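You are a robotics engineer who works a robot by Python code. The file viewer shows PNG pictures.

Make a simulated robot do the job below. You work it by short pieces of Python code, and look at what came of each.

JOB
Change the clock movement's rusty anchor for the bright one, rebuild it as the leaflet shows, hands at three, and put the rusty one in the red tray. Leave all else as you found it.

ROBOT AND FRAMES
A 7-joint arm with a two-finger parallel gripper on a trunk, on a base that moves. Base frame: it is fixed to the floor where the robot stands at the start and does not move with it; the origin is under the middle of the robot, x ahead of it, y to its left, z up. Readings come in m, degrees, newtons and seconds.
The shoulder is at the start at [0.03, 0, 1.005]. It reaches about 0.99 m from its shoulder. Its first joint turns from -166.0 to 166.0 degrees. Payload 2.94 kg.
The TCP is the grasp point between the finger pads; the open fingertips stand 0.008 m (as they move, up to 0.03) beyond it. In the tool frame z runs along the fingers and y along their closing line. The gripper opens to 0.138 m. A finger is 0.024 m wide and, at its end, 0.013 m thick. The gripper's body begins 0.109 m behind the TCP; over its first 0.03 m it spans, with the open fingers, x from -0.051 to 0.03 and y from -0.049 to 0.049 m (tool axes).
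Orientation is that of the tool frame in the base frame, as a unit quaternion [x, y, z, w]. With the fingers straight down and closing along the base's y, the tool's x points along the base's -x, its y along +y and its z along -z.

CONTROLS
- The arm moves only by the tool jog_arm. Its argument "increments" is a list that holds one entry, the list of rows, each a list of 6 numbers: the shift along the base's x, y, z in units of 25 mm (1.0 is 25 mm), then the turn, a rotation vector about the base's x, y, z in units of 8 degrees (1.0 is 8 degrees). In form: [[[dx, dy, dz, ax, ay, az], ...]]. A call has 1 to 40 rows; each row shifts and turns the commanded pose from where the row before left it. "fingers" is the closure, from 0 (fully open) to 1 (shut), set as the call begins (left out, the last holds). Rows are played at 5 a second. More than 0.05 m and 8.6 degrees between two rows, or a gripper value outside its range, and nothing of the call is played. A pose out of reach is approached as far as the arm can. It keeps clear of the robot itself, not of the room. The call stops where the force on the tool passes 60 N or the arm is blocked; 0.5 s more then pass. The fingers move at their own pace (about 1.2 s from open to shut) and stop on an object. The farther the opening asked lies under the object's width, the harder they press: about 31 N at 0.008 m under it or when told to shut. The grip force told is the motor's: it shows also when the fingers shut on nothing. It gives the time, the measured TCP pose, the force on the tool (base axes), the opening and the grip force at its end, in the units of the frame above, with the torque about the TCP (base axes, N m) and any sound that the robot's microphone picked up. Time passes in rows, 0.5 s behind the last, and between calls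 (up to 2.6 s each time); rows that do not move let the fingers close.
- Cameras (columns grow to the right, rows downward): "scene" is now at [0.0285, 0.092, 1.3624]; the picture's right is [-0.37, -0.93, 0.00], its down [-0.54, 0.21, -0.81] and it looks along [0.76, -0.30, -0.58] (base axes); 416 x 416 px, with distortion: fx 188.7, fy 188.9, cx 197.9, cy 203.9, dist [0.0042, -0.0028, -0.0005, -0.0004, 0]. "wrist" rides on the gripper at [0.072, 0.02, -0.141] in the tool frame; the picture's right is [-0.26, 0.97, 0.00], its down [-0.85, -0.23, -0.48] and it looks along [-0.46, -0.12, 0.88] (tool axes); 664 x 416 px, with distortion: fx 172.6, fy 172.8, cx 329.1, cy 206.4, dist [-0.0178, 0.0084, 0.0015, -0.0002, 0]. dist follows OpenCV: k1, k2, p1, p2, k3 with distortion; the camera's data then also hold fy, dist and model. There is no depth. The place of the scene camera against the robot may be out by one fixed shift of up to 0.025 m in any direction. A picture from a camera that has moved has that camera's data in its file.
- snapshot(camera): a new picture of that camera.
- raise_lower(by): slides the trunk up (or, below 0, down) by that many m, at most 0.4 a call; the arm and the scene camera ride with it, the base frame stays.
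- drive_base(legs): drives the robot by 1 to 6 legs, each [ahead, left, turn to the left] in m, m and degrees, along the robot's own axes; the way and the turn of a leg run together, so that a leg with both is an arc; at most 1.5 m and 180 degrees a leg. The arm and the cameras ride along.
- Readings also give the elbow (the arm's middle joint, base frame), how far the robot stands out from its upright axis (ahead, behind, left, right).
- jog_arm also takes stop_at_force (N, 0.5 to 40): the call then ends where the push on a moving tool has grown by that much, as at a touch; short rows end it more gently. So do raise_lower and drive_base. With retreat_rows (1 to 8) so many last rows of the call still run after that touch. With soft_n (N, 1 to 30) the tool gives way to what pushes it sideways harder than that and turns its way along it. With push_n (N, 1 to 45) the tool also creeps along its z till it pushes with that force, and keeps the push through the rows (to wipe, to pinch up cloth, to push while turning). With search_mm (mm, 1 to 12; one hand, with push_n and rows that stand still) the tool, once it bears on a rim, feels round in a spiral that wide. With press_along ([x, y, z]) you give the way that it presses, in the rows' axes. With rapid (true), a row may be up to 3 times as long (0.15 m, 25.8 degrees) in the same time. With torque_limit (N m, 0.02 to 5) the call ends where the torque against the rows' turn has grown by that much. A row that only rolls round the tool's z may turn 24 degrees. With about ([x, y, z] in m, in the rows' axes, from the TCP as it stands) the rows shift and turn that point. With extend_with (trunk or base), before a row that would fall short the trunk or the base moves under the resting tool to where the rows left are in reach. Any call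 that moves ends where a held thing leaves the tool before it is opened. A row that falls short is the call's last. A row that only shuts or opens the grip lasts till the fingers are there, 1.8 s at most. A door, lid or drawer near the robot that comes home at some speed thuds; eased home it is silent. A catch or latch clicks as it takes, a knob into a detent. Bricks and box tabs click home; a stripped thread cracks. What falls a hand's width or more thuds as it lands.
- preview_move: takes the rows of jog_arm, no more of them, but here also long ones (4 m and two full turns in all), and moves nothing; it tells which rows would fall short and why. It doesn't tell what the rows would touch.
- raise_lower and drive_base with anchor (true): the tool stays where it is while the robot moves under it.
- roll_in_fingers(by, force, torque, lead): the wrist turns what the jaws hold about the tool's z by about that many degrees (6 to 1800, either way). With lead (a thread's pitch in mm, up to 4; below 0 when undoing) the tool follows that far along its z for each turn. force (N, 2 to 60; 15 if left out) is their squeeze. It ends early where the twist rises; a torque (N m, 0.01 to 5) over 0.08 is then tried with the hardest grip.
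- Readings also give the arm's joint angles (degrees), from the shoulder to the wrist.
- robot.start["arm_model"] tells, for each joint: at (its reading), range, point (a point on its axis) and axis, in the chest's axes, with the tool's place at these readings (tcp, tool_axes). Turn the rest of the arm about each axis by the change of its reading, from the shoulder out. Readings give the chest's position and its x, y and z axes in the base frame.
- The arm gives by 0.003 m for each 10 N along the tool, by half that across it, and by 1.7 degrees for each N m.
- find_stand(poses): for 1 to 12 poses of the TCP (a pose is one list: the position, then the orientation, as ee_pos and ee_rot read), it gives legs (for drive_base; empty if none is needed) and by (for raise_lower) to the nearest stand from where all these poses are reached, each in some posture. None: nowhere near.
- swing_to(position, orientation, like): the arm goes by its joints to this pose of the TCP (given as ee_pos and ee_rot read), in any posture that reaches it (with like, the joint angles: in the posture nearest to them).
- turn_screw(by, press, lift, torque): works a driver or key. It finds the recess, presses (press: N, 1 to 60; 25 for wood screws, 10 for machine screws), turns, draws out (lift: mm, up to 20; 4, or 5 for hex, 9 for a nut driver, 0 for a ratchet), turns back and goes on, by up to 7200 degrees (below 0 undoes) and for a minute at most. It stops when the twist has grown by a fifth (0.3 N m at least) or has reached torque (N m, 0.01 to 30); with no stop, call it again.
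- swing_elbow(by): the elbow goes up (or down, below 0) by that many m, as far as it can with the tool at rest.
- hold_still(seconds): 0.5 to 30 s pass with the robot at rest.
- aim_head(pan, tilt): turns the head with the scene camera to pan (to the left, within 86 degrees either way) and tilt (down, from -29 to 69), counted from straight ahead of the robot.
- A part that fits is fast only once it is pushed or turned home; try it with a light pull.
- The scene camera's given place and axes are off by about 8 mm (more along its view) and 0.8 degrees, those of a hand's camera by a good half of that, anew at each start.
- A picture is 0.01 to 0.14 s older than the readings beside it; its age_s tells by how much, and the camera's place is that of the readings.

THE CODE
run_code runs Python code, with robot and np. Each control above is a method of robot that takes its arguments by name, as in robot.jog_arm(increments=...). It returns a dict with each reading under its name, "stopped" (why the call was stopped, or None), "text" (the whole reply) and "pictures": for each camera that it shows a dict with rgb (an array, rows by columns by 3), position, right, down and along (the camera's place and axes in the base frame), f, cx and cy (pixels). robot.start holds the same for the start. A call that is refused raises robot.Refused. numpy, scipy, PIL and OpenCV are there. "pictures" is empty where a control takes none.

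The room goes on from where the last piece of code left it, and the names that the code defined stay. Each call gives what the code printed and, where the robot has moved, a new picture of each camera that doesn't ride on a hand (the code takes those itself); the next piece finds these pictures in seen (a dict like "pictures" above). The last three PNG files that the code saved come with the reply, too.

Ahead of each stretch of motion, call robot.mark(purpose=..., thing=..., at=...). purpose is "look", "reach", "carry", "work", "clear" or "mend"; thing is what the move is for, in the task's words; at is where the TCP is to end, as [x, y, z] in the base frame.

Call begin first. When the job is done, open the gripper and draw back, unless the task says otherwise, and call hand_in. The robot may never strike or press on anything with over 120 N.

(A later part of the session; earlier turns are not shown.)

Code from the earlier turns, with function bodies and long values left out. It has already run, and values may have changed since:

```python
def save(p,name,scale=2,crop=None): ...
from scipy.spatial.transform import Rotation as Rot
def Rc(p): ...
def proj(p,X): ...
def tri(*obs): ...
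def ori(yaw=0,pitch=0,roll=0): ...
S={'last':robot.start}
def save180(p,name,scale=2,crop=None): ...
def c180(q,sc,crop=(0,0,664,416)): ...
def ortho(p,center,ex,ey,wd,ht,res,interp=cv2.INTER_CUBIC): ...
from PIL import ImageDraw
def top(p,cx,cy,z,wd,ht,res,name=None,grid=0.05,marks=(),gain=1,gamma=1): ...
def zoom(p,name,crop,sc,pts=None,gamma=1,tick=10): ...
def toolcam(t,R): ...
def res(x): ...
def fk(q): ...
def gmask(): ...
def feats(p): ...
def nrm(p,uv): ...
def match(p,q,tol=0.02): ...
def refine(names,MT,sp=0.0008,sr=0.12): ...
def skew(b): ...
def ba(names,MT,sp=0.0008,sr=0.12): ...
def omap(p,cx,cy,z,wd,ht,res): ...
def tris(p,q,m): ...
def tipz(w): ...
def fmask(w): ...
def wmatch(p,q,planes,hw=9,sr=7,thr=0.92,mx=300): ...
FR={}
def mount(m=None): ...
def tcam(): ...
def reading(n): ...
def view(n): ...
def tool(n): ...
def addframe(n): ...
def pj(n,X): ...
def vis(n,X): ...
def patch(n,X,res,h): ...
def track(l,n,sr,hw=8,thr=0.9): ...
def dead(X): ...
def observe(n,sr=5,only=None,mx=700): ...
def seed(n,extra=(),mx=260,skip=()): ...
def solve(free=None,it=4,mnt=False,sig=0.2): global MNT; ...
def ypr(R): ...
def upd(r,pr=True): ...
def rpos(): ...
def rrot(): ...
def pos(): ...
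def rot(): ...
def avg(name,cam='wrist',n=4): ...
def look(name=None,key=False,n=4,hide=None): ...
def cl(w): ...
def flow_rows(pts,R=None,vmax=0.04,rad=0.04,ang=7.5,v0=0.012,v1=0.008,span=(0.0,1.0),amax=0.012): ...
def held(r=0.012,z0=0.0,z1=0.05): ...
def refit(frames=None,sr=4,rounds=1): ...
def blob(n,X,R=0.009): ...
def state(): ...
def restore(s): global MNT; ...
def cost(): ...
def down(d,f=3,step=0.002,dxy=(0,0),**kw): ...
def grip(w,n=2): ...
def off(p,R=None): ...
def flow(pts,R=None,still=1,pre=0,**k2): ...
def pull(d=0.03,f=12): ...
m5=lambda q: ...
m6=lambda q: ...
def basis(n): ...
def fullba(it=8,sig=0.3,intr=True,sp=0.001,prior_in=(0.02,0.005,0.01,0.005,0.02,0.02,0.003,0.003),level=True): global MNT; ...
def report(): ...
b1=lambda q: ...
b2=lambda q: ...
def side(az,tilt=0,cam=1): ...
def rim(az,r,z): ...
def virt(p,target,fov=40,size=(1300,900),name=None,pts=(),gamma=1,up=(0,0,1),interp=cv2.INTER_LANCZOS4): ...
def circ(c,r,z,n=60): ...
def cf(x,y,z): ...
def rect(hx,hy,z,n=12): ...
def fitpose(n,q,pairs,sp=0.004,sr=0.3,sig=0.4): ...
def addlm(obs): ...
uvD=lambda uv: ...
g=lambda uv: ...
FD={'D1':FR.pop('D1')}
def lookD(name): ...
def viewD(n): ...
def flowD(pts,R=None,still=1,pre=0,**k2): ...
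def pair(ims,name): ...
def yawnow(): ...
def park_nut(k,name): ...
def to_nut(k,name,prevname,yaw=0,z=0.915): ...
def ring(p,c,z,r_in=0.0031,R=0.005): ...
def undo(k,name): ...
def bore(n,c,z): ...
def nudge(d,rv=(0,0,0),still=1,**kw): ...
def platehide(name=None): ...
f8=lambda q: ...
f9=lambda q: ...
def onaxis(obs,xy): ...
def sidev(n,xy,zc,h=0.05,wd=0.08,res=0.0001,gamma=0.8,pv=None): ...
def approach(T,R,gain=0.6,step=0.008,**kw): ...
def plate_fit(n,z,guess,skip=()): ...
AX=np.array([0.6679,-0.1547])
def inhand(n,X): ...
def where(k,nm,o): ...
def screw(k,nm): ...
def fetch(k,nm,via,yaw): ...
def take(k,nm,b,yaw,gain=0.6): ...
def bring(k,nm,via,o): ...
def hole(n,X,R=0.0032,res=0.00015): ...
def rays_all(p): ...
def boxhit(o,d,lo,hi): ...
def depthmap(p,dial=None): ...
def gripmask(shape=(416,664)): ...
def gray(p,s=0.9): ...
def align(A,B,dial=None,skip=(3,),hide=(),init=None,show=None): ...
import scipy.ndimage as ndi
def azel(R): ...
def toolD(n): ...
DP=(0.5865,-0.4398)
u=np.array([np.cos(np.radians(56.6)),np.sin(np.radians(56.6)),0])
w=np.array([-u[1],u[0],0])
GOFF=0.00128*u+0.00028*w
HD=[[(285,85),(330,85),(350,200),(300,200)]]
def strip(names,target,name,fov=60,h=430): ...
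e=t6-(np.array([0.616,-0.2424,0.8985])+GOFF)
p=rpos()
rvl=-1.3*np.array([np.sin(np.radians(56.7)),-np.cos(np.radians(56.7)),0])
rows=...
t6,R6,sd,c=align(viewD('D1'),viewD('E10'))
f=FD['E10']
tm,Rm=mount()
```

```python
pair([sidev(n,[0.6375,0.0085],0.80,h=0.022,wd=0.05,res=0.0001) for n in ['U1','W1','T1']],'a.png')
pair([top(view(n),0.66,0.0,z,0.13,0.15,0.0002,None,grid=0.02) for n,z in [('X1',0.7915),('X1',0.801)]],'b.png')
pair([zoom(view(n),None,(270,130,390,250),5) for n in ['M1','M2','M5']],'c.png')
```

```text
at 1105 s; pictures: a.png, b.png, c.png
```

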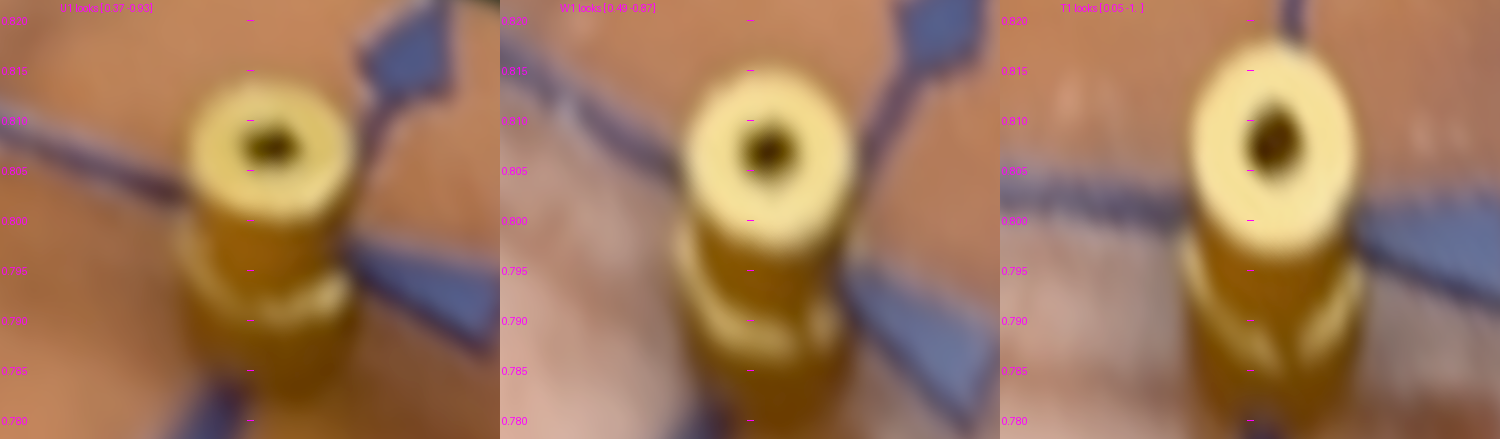

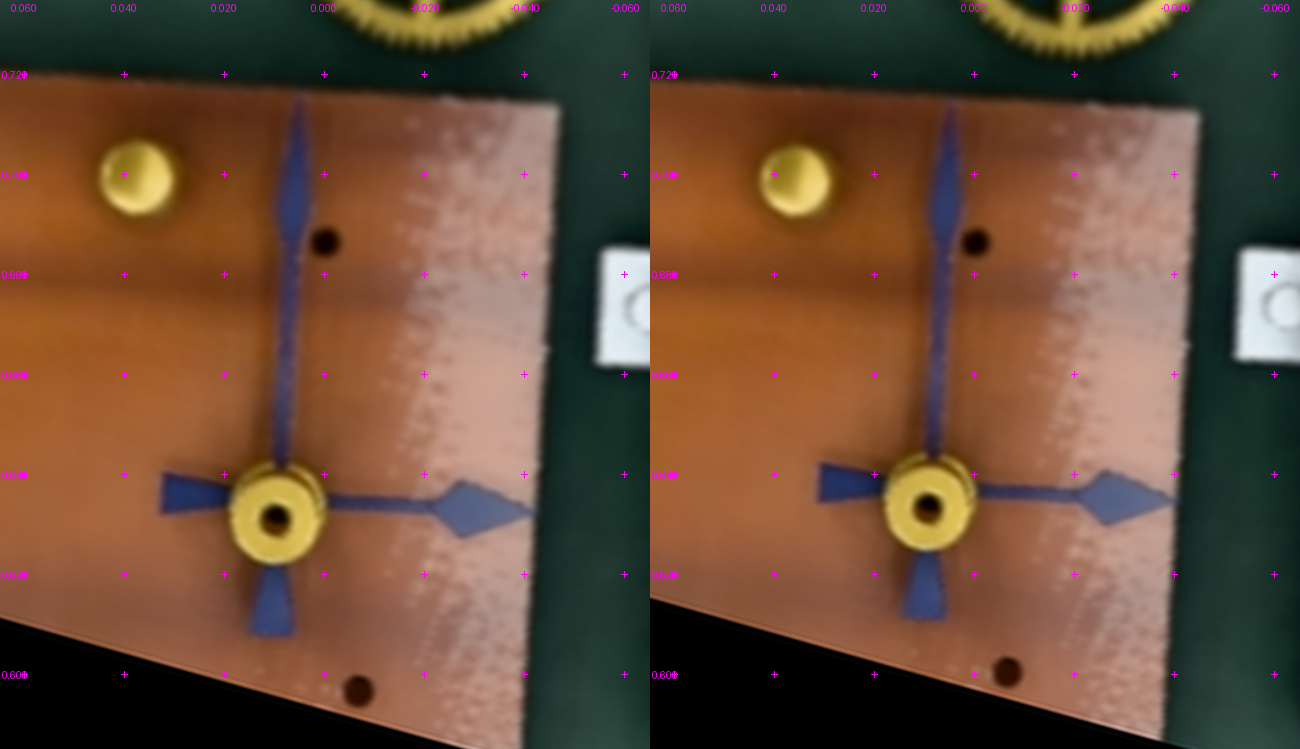

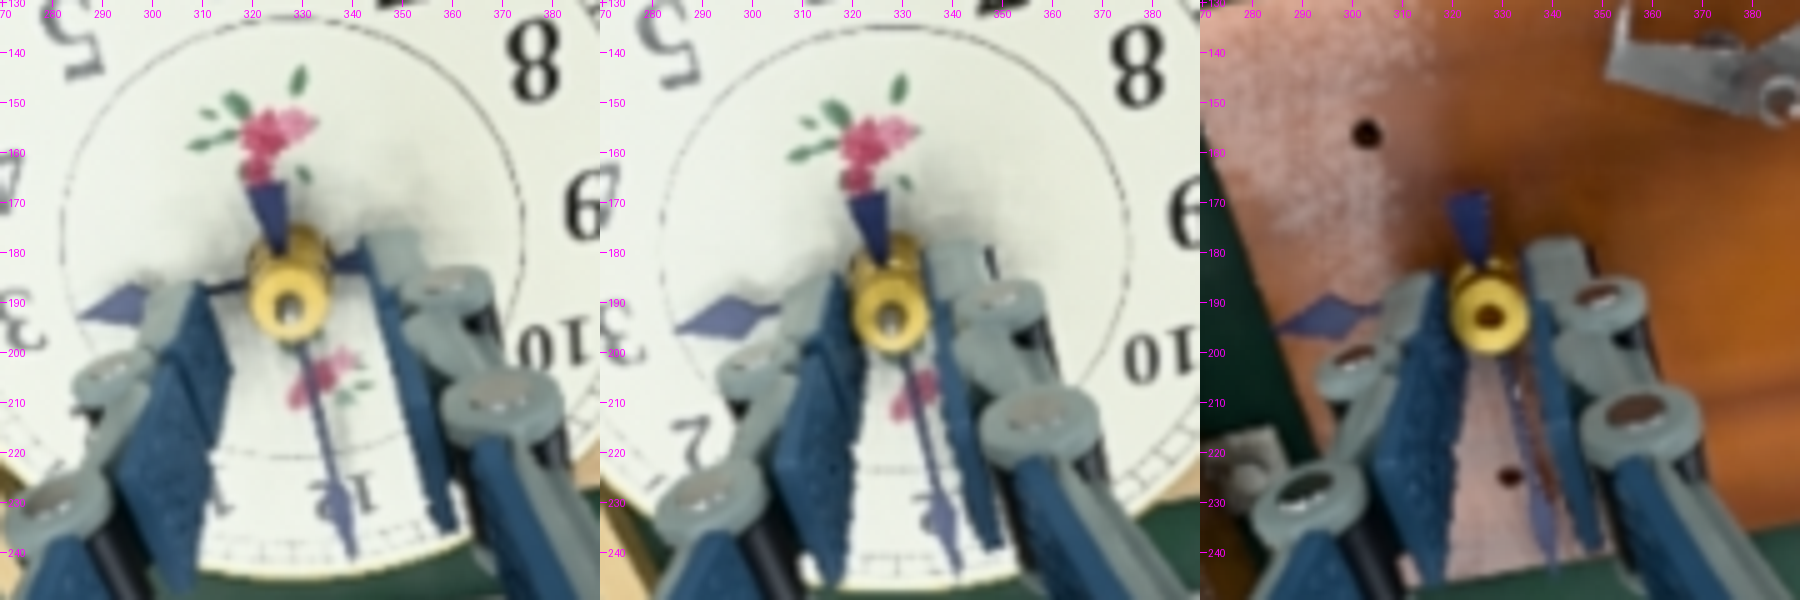

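```python
obs=[]
for n in ['T1','W5','X1','V4','T3','U1','W3','U3']:
    X=hole(n,[0.635,0.009,0.807]); print(n,X); obs.append((view(n),proj(view(n),X[None])[0]))
MH,res_=tri(*obs); print('minute hub top',MH,res_)
pair([top(view(n),0.636,0.009,0.7905,0.04,0.04,0.0001,None,grid=0.01,marks=[(0.636,0.009,0.009)]) for n in ['T1','W5','V4','W3']],'a.png')
pair([top(view(n),0.636,0.009,0.798,0.04,0.04,0.0001,None,grid=0.01,marks=[(0.636,0.009,0.009)]) for n in ['T1','W5','V4','X1']],'b.png')
S.pop('est',None); p=pos()
pts=[rim(56.5,0.168,0.985)+[0.003,0.004,0],[0.565,-0.13,1.005],[0.6355,0.009,0.95],[0.6355,0.009,0.852]]
rows=flow_rows(pts,ori(0),span=(0.15,0.78),v0=0.01,v1=0.005,vmax=0.034,rad=0.05)
q=p.copy(); R=rot()
for wv in rows:
    q=q+np.array(wv[:3])*0.025; R=Rot.from_rotvec(np.array(wv[3:])*8,degrees=True).as_matrix()@R
    tip=q+R[:,2]*0.034
    print(np.round(q,3),'tip',np.round(tip,3),'r',round(float(np.linalg.norm(tip[:2]-AX[:2])),3),'cam',np.round(q+R@[0.072,0.02,-0.141],3),'wrist',np.round(q-R[:,2]*0.33,2))
print(robot.preview_move(increments=[rows])['text'])
```

```text
T1 [0.6351 0.0078 0.807 ]
W5 [0.6354 0.0091 0.807 ]
X1 [0.6349 0.009  0.807 ]
V4 [0.6349 0.0096 0.807 ]
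T3 [0.635  0.0091 0.807 ]
U1 [0.6356 0.0074 0.807 ]
W3 [0.6355 0.0093 0.807 ]
U3 [0.6354 0.0095 0.807 ]
minute hub top [0.635  0.0088 0.8081] [0.1, 0.1, 0.2, 0.1, 0.1, 0.1, 0.1, 0.1]
[ 0.588 -0.279  0.91 ] tip [ 0.607 -0.251  0.91 ] r 0.114 cam [ 0.451 -0.357  0.929] wrist [ 0.41 -0.55  0.91]
[ 0.586 -0.282  0.926] tip [ 0.605 -0.253  0.926] r 0.117 cam [ 0.448 -0.36   0.945] wrist [ 0.4  -0.56  0.92]
[ 0.583 -0.284  0.951] tip [ 0.601 -0.256  0.951] r 0.121 cam [ 0.445 -0.362  0.97 ] wrist [ 0.4  -0.56  0.95]
[ 0.579 -0.276  0.975] tip [ 0.596 -0.247  0.972] r 0.117 cam [ 0.444 -0.356  1.006] wrist [ 0.41 -0.56  1.01]
[ 0.575 -0.255  0.988] tip [ 0.592 -0.226  0.981] r 0.104 cam [ 0.445 -0.335  1.033] wrist [ 0.41 -0.53  1.06]
[ 0.573 -0.229  0.993] tip [ 0.588 -0.201  0.982] r 0.092 cam [ 0.447 -0.308  1.051] wrist [ 0.42 -0.5   1.1 ]
[ 0.571 -0.204  0.996] tip [ 0.585 -0.177  0.981] r 0.086 cam [ 0.45  -0.279  1.067] wrist [ 0.44 -0.47  1.14]
[ 0.569 -0.178  0.999] tip [ 0.581 -0.153  0.981] r 0.086 cam [ 0.453 -0.249  1.083] wrist [ 0.45 -0.43  1.18]
[ 0.569 -0.153  1.001] tip [ 0.58  -0.129  0.979] r 0.092 cam [ 0.458 -0.216  1.096] wrist [ 0.46 -0.39  1.21]
[ 0.572 -0.127  0.999] tip [ 0.582 -0.106  0.974] r 0.099 cam [ 0.467 -0.183  1.105] wrist [ 0.48 -0.34  1.24]
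[ 0.58  -0.103  0.994] tip [ 0.587 -0.084  0.966] r 0.107 cam [ 0.48  -0.15   1.109] wrist [ 0.5  -0.29  1.26]
[ 0.59  -0.081  0.986] tip [ 0.596 -0.065  0.956] r 0.115 cam [ 0.496 -0.117  1.11 ] wrist [ 0.53 -0.24  1.27]
[ 0.601 -0.059  0.977] tip [ 0.605 -0.047  0.946] r 0.125 cam [ 0.512 -0.084  1.108] wrist [ 0.56 -0.18  1.28]
[ 0.612 -0.038  0.969] tip [ 0.615 -0.029  0.936] r 0.137 cam [ 0.529 -0.05   1.104] wrist [ 0.58 -0.13  1.29]
[ 0.622 -0.017  0.958] tip [ 0.624 -0.012  0.924] r 0.15 cam [ 0.544 -0.016  1.097] wrist [ 0.61 -0.07  1.28]
[ 0.631 -0.001  0.94 ] tip [0.631 0.001 0.906] r 0.16 cam [0.557 0.014 1.081] wrist [ 0.63 -0.02  1.27]
[0.635 0.008 0.916] tip [0.635 0.008 0.882] r 0.166 cam [0.563 0.028 1.057] wrist [0.63 0.01 1.25]
[0.636 0.009 0.891] tip [0.636 0.009 0.857] r 0.167 cam [0.563 0.029 1.032] wrist [0.64 0.01 1.22]
[0.636 0.009 0.869] tip [0.636 0.009 0.835] r 0.167 cam [0.563 0.029 1.01 ] wrist [0.64 0.01 1.2 ]
[0.636 0.009 0.856] tip [0.636 0.009 0.822] r 0.167 cam [0.563 0.029 0.997] wrist [0.64 0.01 1.19]
[0.636 0.009 0.852] tip [0.636 0.009 0.818] r 0.167 cam [0.563 0.029 0.993] wrist [0.64 0.01 1.18]
every row is in reach
at 1105 s; pictures: scene, a.png, b.png
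```

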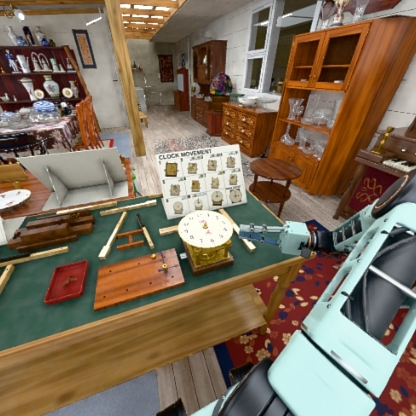

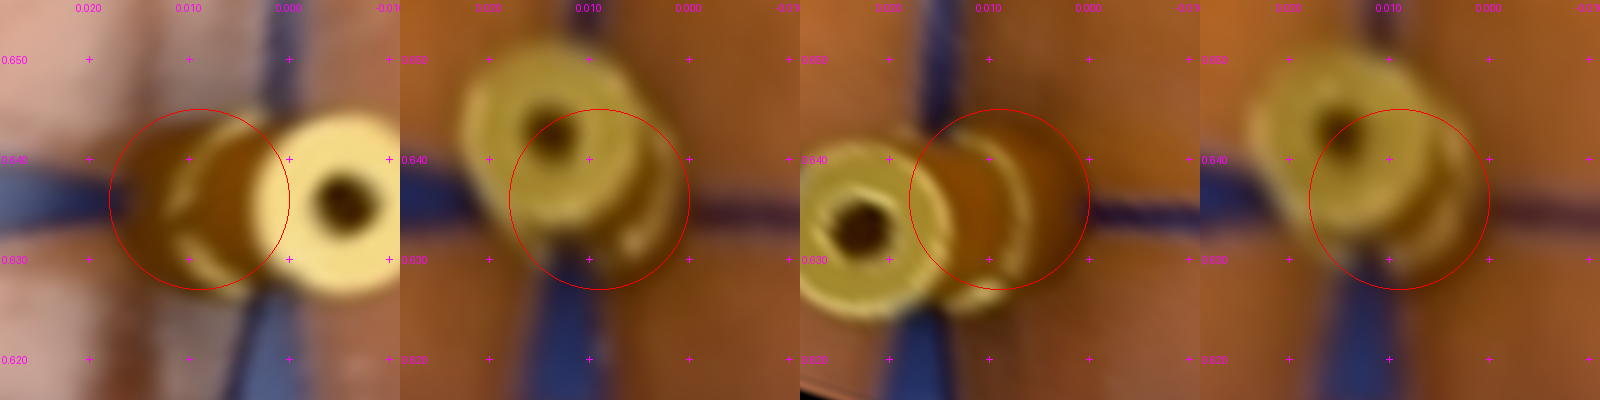

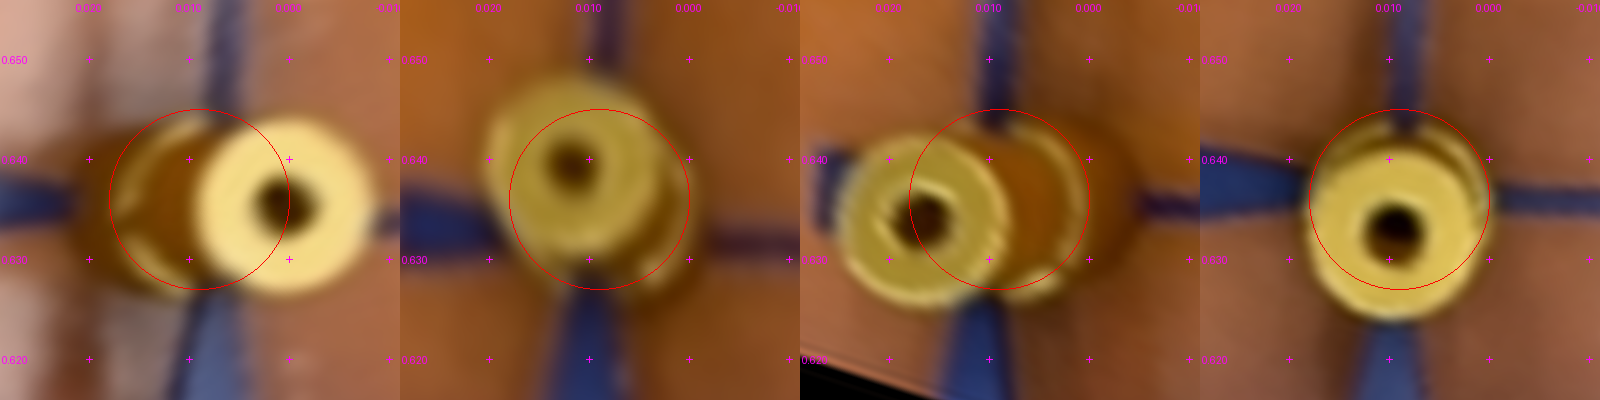

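```python
HB=np.array([0.635,0.0089]); o5=tool('M5')[0]-FR['M5']['t0']; print(o5)
pts=[rim(56.5,0.168,0.985)+[0.003,0.004,0],[0.565,-0.13,1.005],[HB[0],HB[1],0.95],[HB[0],HB[1],0.850]]
rows=flow_rows(pts,ori(0),span=(0.15,0.78),v0=0.01,v1=0.005,vmax=0.034,rad=0.05)
robot.mark(purpose='reach',thing='hour and minute hands',at=[0.635,0.0089,0.8275])
upd(robot.jog_arm(increments=[rows+[[0.]*6]*2],fingers=cl(0.032)))
HID=[np.array(circ(AX,0.1,0.9)+circ(AX,0.1,0.87)),np.array(circ(DP,0.11,0.814))]
def hidden():
    v=dict(position=rpos()+rrot()@[0.072,0.02,-0.141]); return HID
v=look('Y1',hide=HID[:1]); print(hole('Y1',MH))
save(v,'a.png',2)
```

```text
[-0.0003  0.0001 -0.0004]
t 1109.9 pos [0.6352, 0.0094, 0.8497] F [-0.2, 0.5, 0.2] T [-0.01, 0.01, -0.02] w 0.0321 gf 0.2 stop None ['mean force: [-0.36, 0.05, -0.26]', 'joint angles: [20.9, 22.2, 33.0, 113.2, -15.7, 49.2, 20.7]']
Y1 TCP [0.6345 0.0095 0.8502] ypr [-0.3  -0.27 -0.01] vs reading [-0.8 -0.3 -0.3] n 366 sd [0.12 0.11 0.08]
[0.6349 0.0088 0.8081]
at 1110 s; pictures: scene, a.png
```

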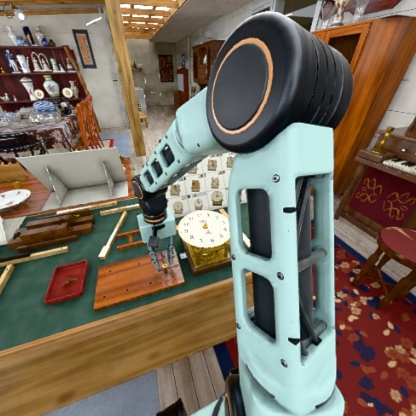

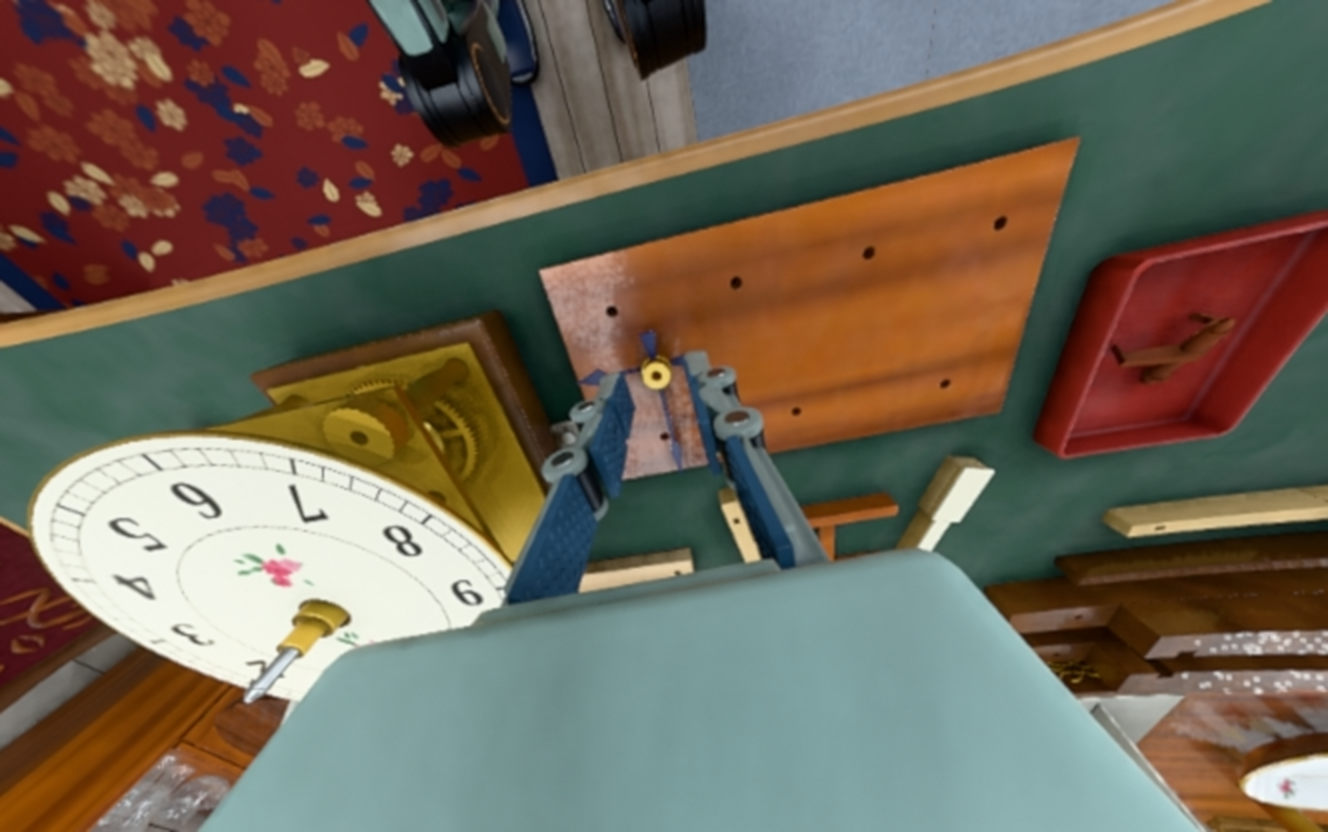

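```python
approach([0.6350,0.0089,0.8271],ori(0),gain=0.7,still=1,step=0.006)
v=look('Y2',hide=HID[:1]); t,R=tool('Y2')
if abs(t[1]-0.0089)<0.0012 and 0.8262<t[2]<0.8285:
    upd(robot.jog_arm(increments=[[[0.]*6]*3],fingers=cl(0.006)))
    v=look('Y3',hide=HID[:1]); t,R=tool('Y3'); X=hole('Y3',MH); oh=R.T@(X-t); print(X,oh)
    pair([zoom(view(n),None,(270,150,380,255),6) for n in ['Y3','M5']],'a.png')
```

```text
t 1111.3 pos [0.6348, 0.0091, 0.8267] F [0.2, 0.6, 0.8] T [-0.04, 0.0, -0.03] w 0.0321 gf 0.1 stop None ['joint angles: [19.5, 24.6, 31.5, 114.5, -17.8, 45.6, 22.2]']
Y2 TCP [0.6351 0.0092 0.8257] ypr [-0.02 -0.06 -0.12] vs reading [ 0.4  0.8 -1.5] n 398 sd [0.11 0.1  0.06]
at 1111 s; pictures: scene
```

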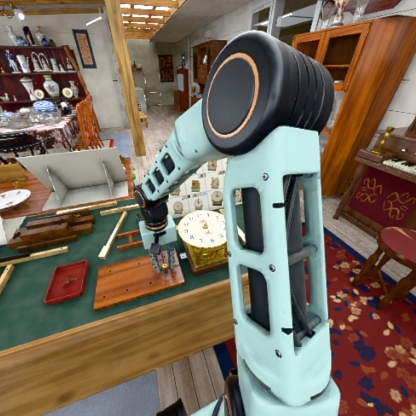

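```python
upd(robot.jog_arm(increments=[[[0,0,0.0011/0.025,0,0,0]]+[[0.]*6]*2],fingers=cl(0.006)))
v=look('Y3',hide=HID[:1]); t,R=tool('Y3'); X=hole('Y3',MH); oh=R.T@(X-t); print(X,oh)
pair([zoom(view(n),None,(270,150,380,255),6) for n in ['Y3','M5']],'a.png')
```

```text
t 1111.9 pos [0.6347, 0.0089, 0.8269] F [0.2, 0.8, 0.1] T [-0.01, 0.01, 0.01] w 0.0183 gf 31.0 stop None ['mean force: [0.47, 0.04, -0.18]', 'joint angles: [19.6, 24.5, 31.5, 114.5, -17.7, 45.7, 22.1]']
Y3 TCP [0.6351 0.0091 0.827 ] ypr [-0.03 -0.04 -0.1 ] vs reading [-0.4  0.2 -0.6] n 407 sd [0.1  0.09 0.06]
[0.6356 0.0084 0.8081] [-0.0005 -0.0007  0.0189]
at 1112 s; pictures: scene, a.png
```

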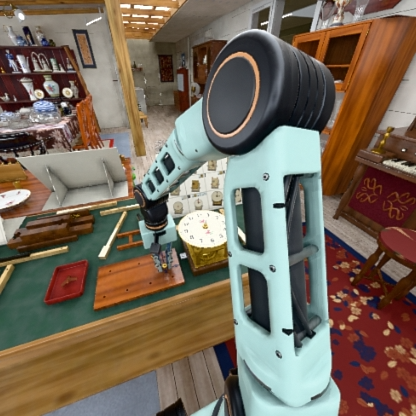

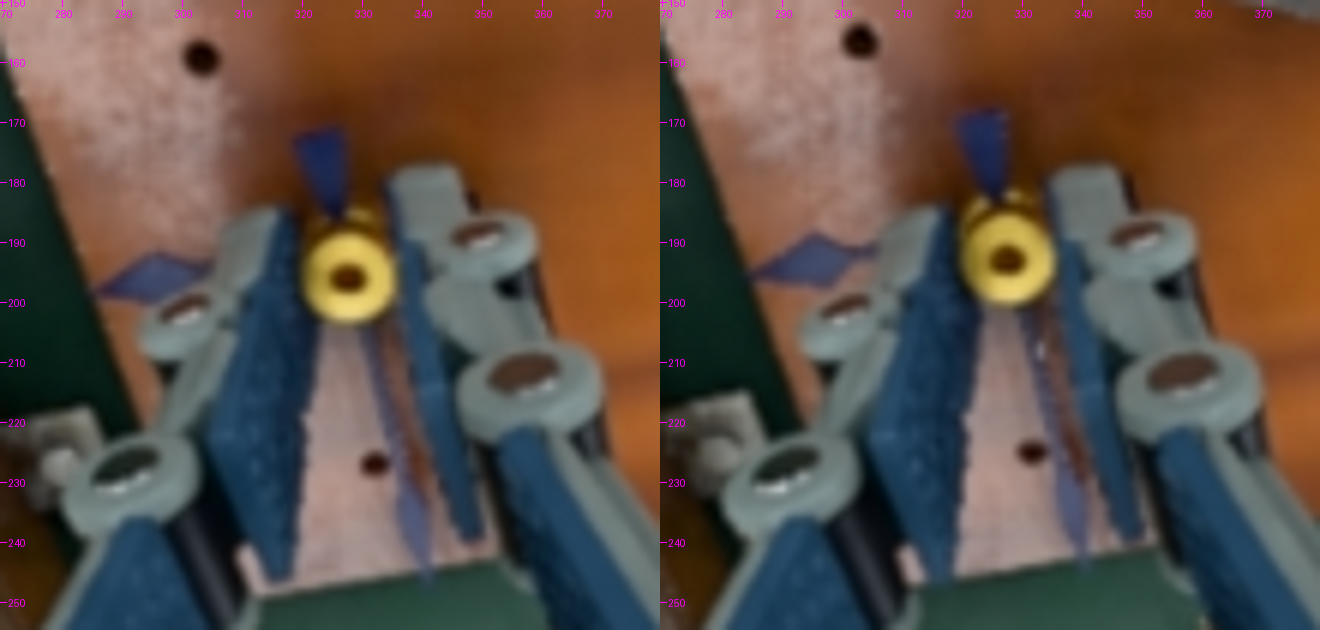

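```python
def handang(n,c,z,r0,r1,a0,half=0.007):
    """bearing of a blue blade, from the hub at c"""
    v=view(n); out=[]
    for r in np.arange(r0,r1,0.002):
        a=np.radians(a0); s=np.linspace(-half,half,71); P=np.array([c[0]+r*np.cos(a)-s*np.sin(a),c[1]+r*np.sin(a)+s*np.cos(a),np.full_like(s,z)]).T
        uv=proj(v,P); im=v['rgb'].astype(np.float32); col=np.stack([ndi.map_coordinates(im[...,j],[uv[:,1],uv[:,0]],order=1) for j in range(3)],1)
        b=(col[:,2]-col[:,0])/(col.sum(1)+30); wgt=np.clip(b-np.percentile(b,15)-0.3*(b.max()-np.percentile(b,15)),0,None); out.append((r,(wgt*s).sum()/wgt.sum()))
    o=np.array(out); return a0+np.degrees(np.arctan(np.median(o[:,1]/o[:,0])))
for n,c in [('X1',[0.635,0.0088]),('Y3',[0.6356,0.0086])]:
    print(n,'minute',handang(n,c,0.7995,0.058,0.074,-3),'hour',handang(n,c,0.7915,0.036,0.048,-93)+90)
print('orig',handang('M1',AX,0.9175,0.058,0.074,-3),handang('M2',AX,0.9075,0.036,0.048,-93)+90, handang('A3',AX,0.9175,0.058,0.074,-3),handang('A3',AX,0.9075,0.036,0.048,-93)+90)
TH=np.array([0.6679,-0.1546])-(ori(0)@[-0.0004,-0.0003,0])[:2]; print(TH); p=pos()
robot.mark(purpose='carry',thing='hour and minute hands',at=[float(TH[0]),float(TH[1]),0.9432])
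flow([[p[0],p[1],0.998],[TH[0],TH[1],1.003],[TH[0],TH[1],0.976]],ori(-0.5),v0=0.004,v1=0.003,amax=0.006,vmax=0.026,rad=0.05,still=2)
HID2=[np.array(circ(AX,0.1,0.9)+circ(AX,0.1,0.87)),np.array(circ(DP,0.11,0.814))]
v=look('Y4',hide=HID2); t,R=tool('Y4'); X=hole('Y4',t+R@oh); print(X,R.T@(X-t))
print('minute',handang('Y4',X,X[2]-0.0086,0.058,0.074,-3),'hour',handang('Y4',X,X[2]-0.0166,0.036,0.048,-93)+90)
save(v,'b.png',2)
pair([zoom(view(n),None,(270,150,380,255),6) for n in ['Y4','Y3']],'a.png')
```

```text
X1 minute -2.879954182804427 hour -2.8967474623008798
Y3 minute -3.2878842800358545 hour -3.196443233083073
orig -3.466251975779516 -4.050170823997249 -3.249423416729155 -3.720079245421914
[ 0.6675 -0.1543]
t 1116.0 pos [0.6683, -0.1561, 0.9752] F [0.2, -0.9, -0.1] T [0.01, 0.02, -0.02] w 0.0183 gf 31.2 stop None ['mean force: [0.18, 0.16, -0.55]', 'joint angles: [37.3, 18.7, 29.4, 93.9, -9.5, 69.9, -5.5]']
Y4 TCP [ 0.669  -0.1554  0.9763] ypr [-0.54 -0.02  0.12] vs reading [ 0.5  0.  -0. ] n 534 sd [0.14 0.14 0.1 ]
[ 0.6697 -0.1558  0.9574] [-0.0007 -0.0005  0.0189]
minute -0.29041898623129914 hour -4.164014915632293
at 1116 s; pictures: scene, b.png, a.png
```

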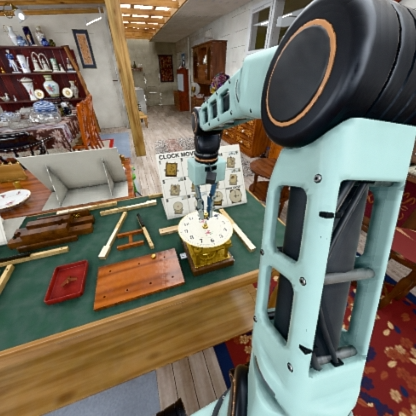

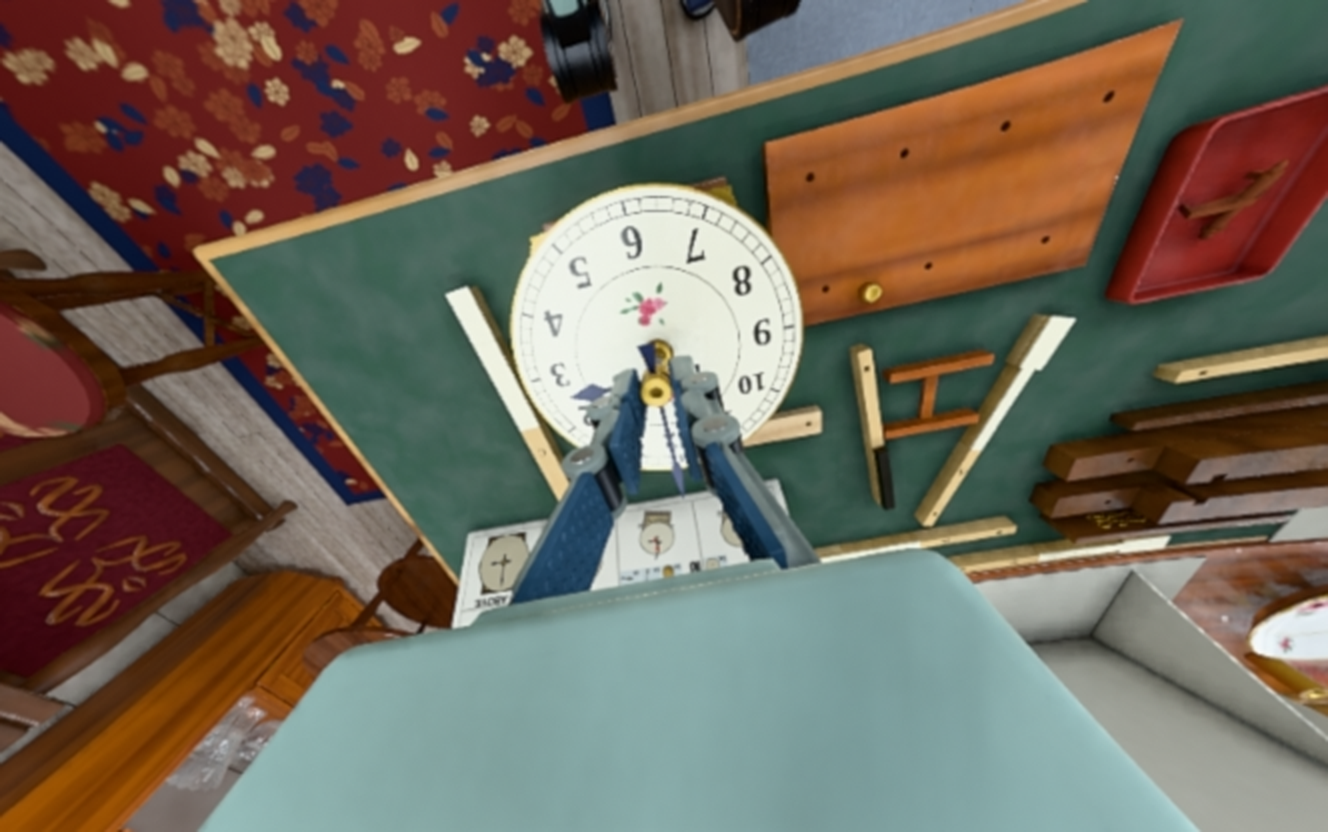

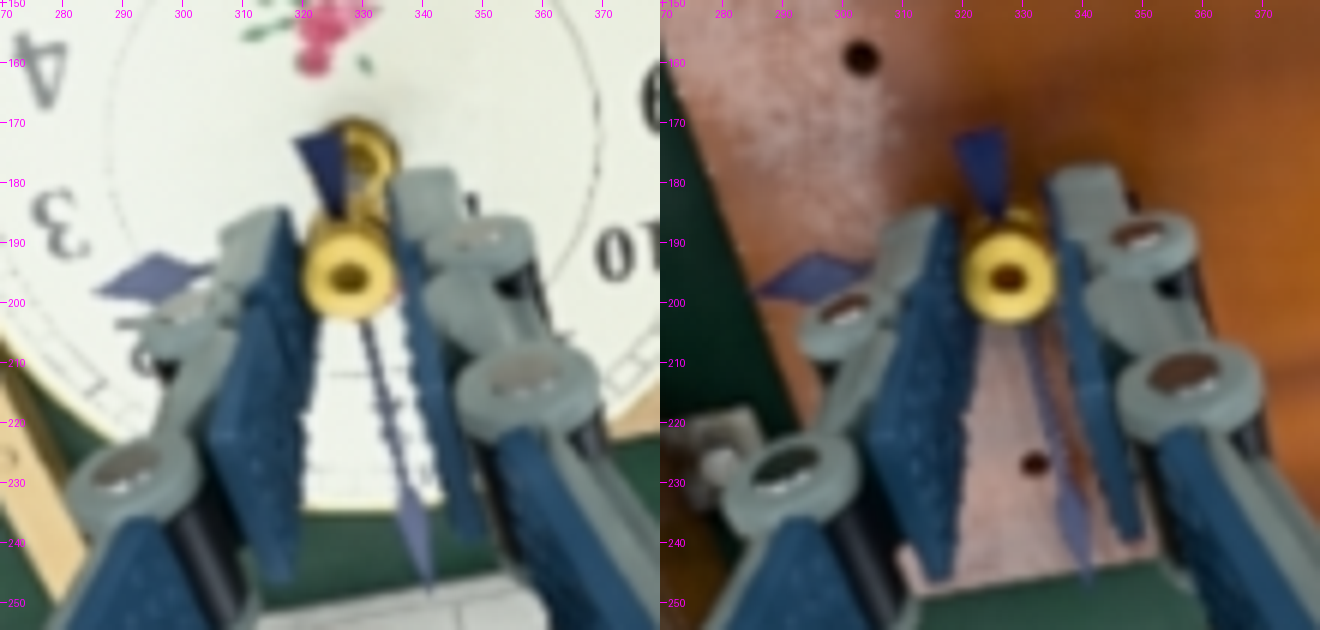

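```python
down(0.010,f=2,step=0.0025,dxy=(-0.0012,0.0008))
v=look('Y5',hide=HID2); t,R=tool('Y5'); X=hole('Y5',t+R@oh); print(X,R.T@(X-t),'to axis',np.round((np.array([0.6679,-0.1546])-X[:2])*1e3,2))
pair([top(view(n),AX[0],AX[1],0.9008,0.2,0.2,0.0003,None,grid=0.05,marks=[(AX[0],AX[1],0.0543),(AX[0],AX[1],0.095)]) for n in ['Y5','M3']],'a.png')
```

```text
t 1117.1 pos [0.667, -0.1544, 0.9668] F [-0.1, -0.2, -0.7] T [0.0, -0.03, 0.05] w 0.0183 gf 30.9 stop None ['joint angles: [37.3, 18.8, 29.3, 95.3, -9.6, 68.4, -5.3]']
Y5 TCP [ 0.6672 -0.1549  0.9672] ypr [-0.53 -0.03  0.16] vs reading [ 0.6 -0.5  0. ] n 517 sd [0.14 0.14 0.1 ]
[ 0.6679 -0.1554  0.9483] [-0.0007 -0.0005  0.0189] to axis [-0.01  0.84]
at 1117 s; pictures: scene, a.png
```

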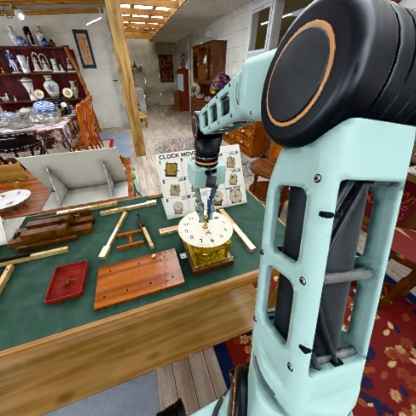

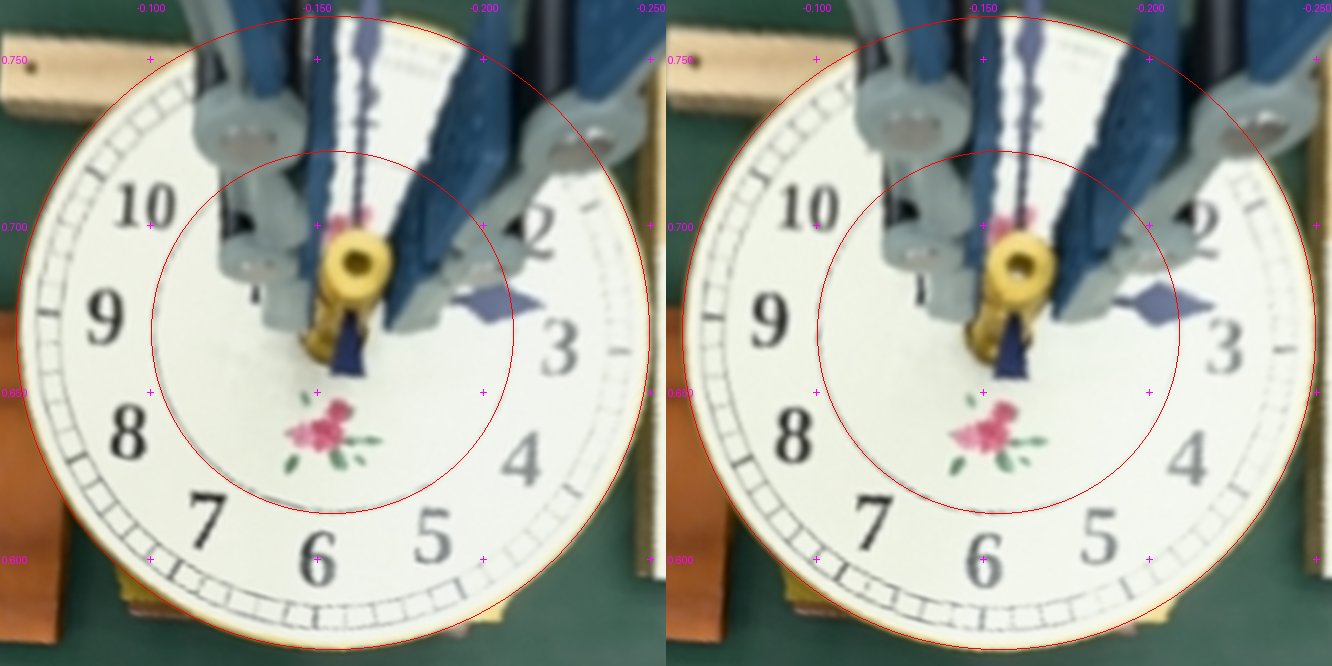

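```python
down(0.012,f=2.5,step=0.0015,dxy=(0.0002,0.0005))
v=look('Y6',hide=HID2); t,R=tool('Y6')
pair([zoom(view(n),None,(270,150,380,255),6) for n in ['Y6','Y5']],'a.png')
```

```text
t 1119.1 pos [0.6682, -0.152, 0.9543] F [0.4, -0.1, -0.4] T [0.05, 0.03, 0.02] w 0.0183 gf 30.4 stop None ['joint angles: [37.0, 19.4, 29.0, 96.7, -10.0, 66.5, -4.9]']
Y6 TCP [ 0.6672 -0.1538  0.9547] ypr [-0.52 -0.04  0.14] vs reading [ 0.  -2.1 -0. ] n 492 sd [0.14 0.14 0.09]
at 1119 s; pictures: scene, a.png
```

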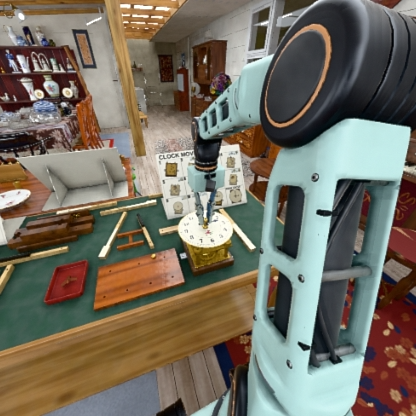

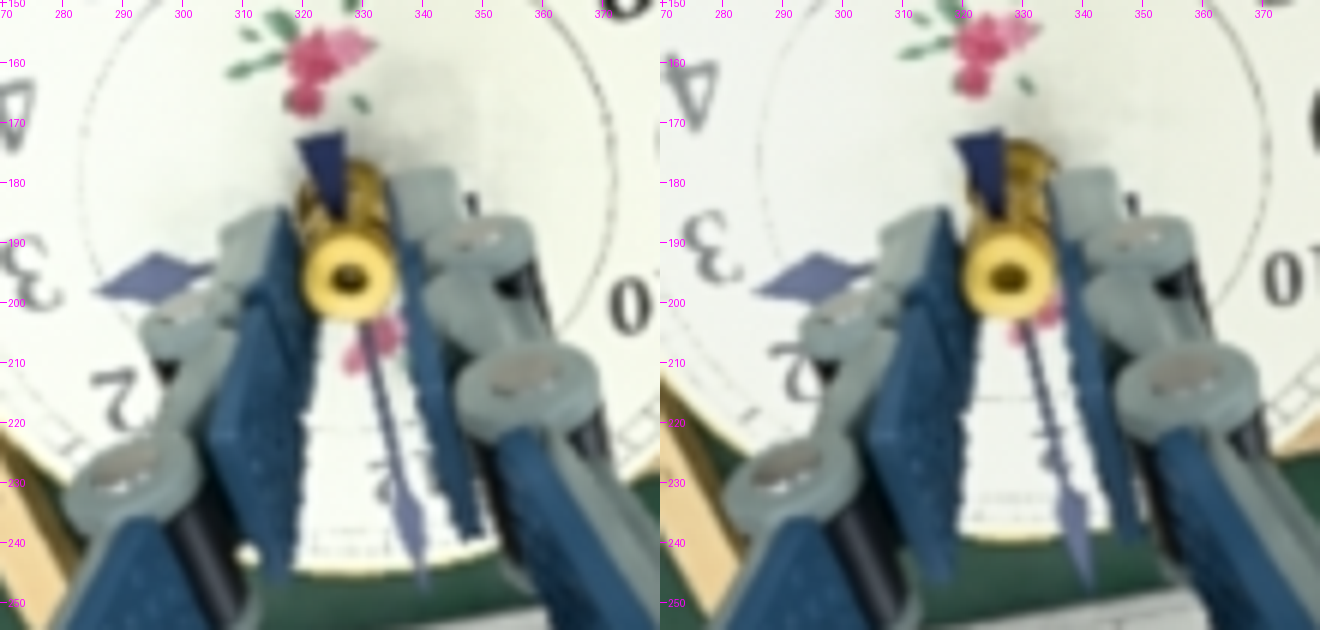

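```python
down(0.015,f=4,step=0.0015,dxy=(0.0001,-0.0003))
v=look('Y7',hide=HID2); t,R=tool('Y7')
pair([zoom(view(n),None,(270,150,380,255),6) for n in ['Y7','M2']],'a.png')
```

```text
t 1120.4 pos [0.6677, -0.1548, 0.953] F [0.6, -0.1, -0.5] T [0.0, -0.02, 0.0] w 0.0183 gf 30.9 stop stopped in row 4: the force on the tool changed by as much as was asked; the commanded pose now lies on the row's line, as far along as the tool got ['joint angles: [36.9, 19.5, 28.9, 96.9, -10.0, 66.3, -4.9]', "stopped in row 4: the force on the tool changed by as much as was asked; the commanded pose now lies on the row's line, as far along as the tool got"]
Y7 TCP [ 0.6671 -0.1537  0.9525] ypr [-0.52 -0.04  0.14] vs reading [ 0.2  0.5 -0.7] n 495 sd [0.15 0.14 0.09]
at 1120 s; pictures: scene, a.png
```

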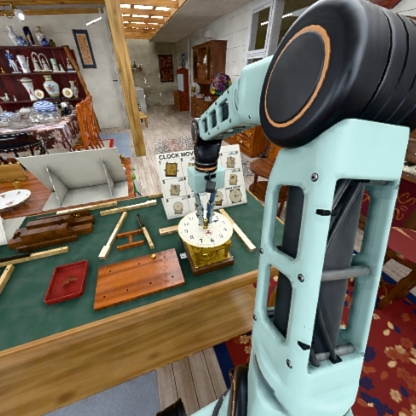

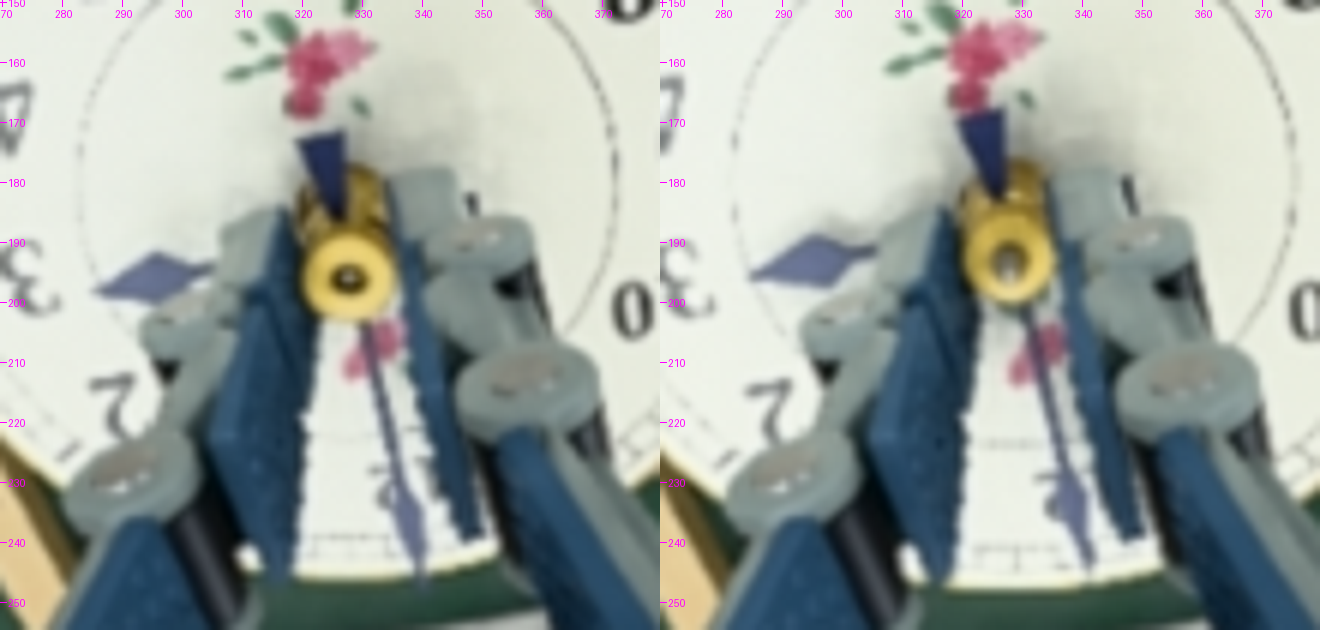

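```python
nudge([0.0004,-0.0007,0.0004],still=1)
v=look('Y8',hide=HID2); t,R=tool('Y8')
```

```text
t 1120.8 pos [0.668, -0.1547, 0.9523] F [0.7, 0.5, -1.6] T [0.02, 0.04, -0.05] w 0.0183 gf 31.4 stop None ['joint angles: [37.0, 19.7, 28.9, 96.7, -10.0, 66.4, -5.0]']
Y8 TCP [ 0.6677 -0.1545  0.9524] ypr [-0.5  -0.08  0.14] vs reading [-0.   0.9  0. ] n 491 sd [0.13 0.13 0.08]
at 1121 s; pictures: scene
```

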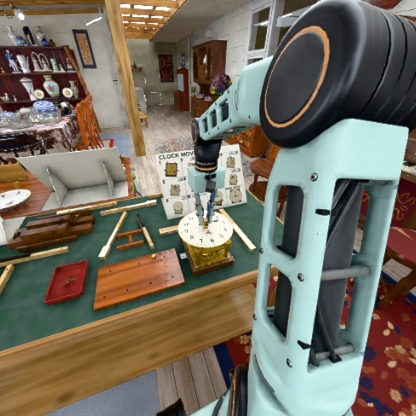

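```python
down(0.013,f=4,step=0.0013,dxy=(0,0))
v=look('Y9',hide=HID2); t,R=tool('Y9')
pair([zoom(view(n),None,(270,150,380,255),6) for n in ['Y9','M2']],'a.png')
```

```text
t 1123.6 pos [0.6678, -0.1539, 0.9424] F [1.4, -0.4, 1.0] T [-0.02, -0.02, 0.0] w 0.0183 gf 30.5 stop stopped in row 10: the force on the tool changed by as much as was asked; the commanded pose now lies on the row's line, as far along as the tool got ['joint angles: [36.7, 20.2, 28.6, 97.6, -10.4, 64.9, -4.7]', "stopped in row 10: the force on the tool changed by as much as was asked; the commanded pose now lies on the row's line, as far along as the tool got"]
Y9 TCP [ 0.6678 -0.1544  0.9424] ypr [-0.53 -0.01  0.13] vs reading [-0.2  0.2 -0.8] n 495 sd [0.13 0.13 0.08]
at 1124 s; pictures: scene, a.png
```

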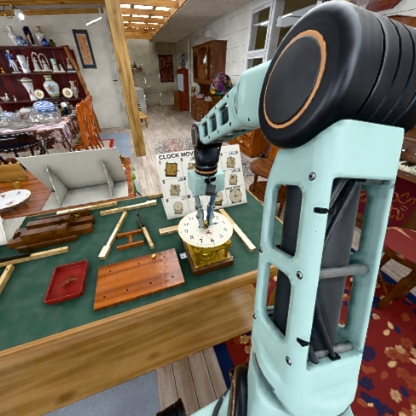

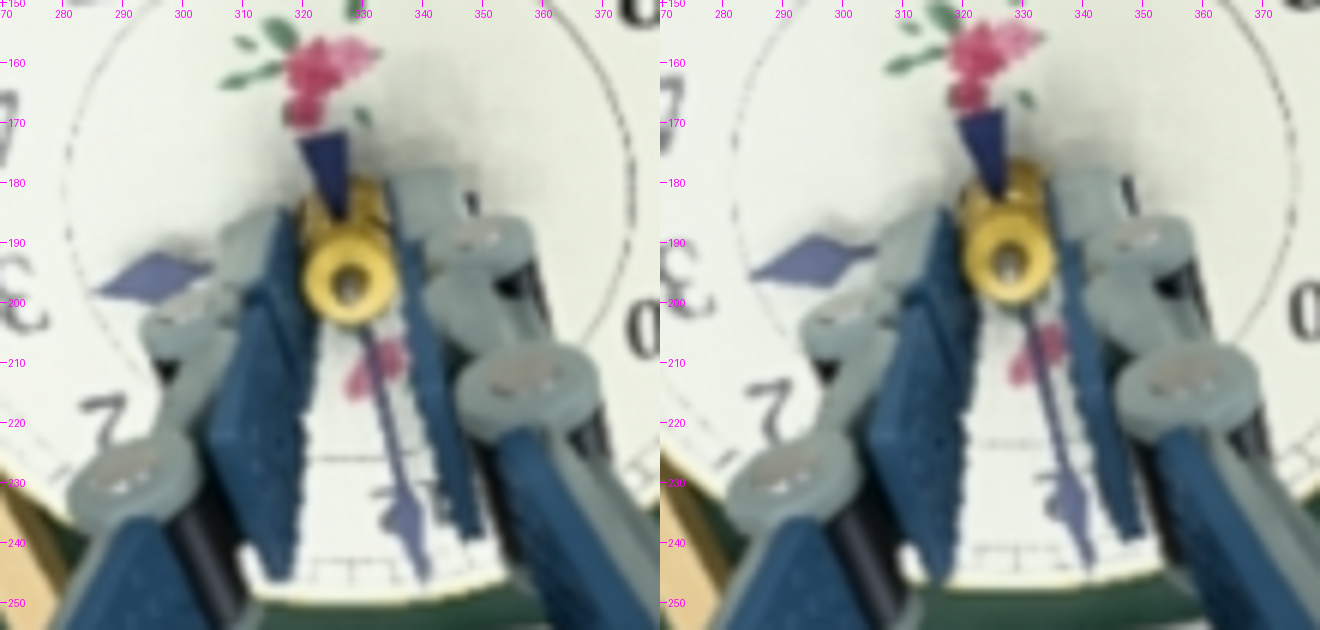

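```python
def rays_pic(n,z,name=None,res=0.00018):
    I=top(view(n),AX[0]+0.03,AX[1]-0.015,z,0.11,0.13,res,None,grid=0); D=ImageDraw.Draw(I)
    U=lambda y:(AX[1]-0.015+0.055-y)/res-.5; V=lambda x:(AX[0]+0.03+0.065-x)/res-.5
    for a in (-3.45,-93.45):
        for r0,r1 in ((0.03,0.095),(-0.035,-0.012)):
            a_=np.radians(a); D.line([U(AX[1]+r0*np.sin(a_)),V(AX[0]+r0*np.cos(a_)),U(AX[1]+r1*np.sin(a_)),V(AX[0]+r1*np.cos(a_))],fill=(255,0,0))
    return I
pair([rays_pic('Y9',0.9175),rays_pic('M2',0.9175)],'a.png')
pair([rays_pic('Y9',0.9075),rays_pic('Y9',0.9008)],'b.png')
for n in ['Y9','M2','M1']: print(n,handang(n,AX,0.9175,0.058,0.074,-4,half=0.005),handang(n,AX,0.9075,0.036,0.048,-93)+90)
```

```text
Y9 -4.656230489447382 -3.660793650083022
M2 -3.6761299091659683 -4.050170823997249
M1 -3.4704471928333165 -4.247639875126808
at 1124 s; pictures: a.png, b.png
```

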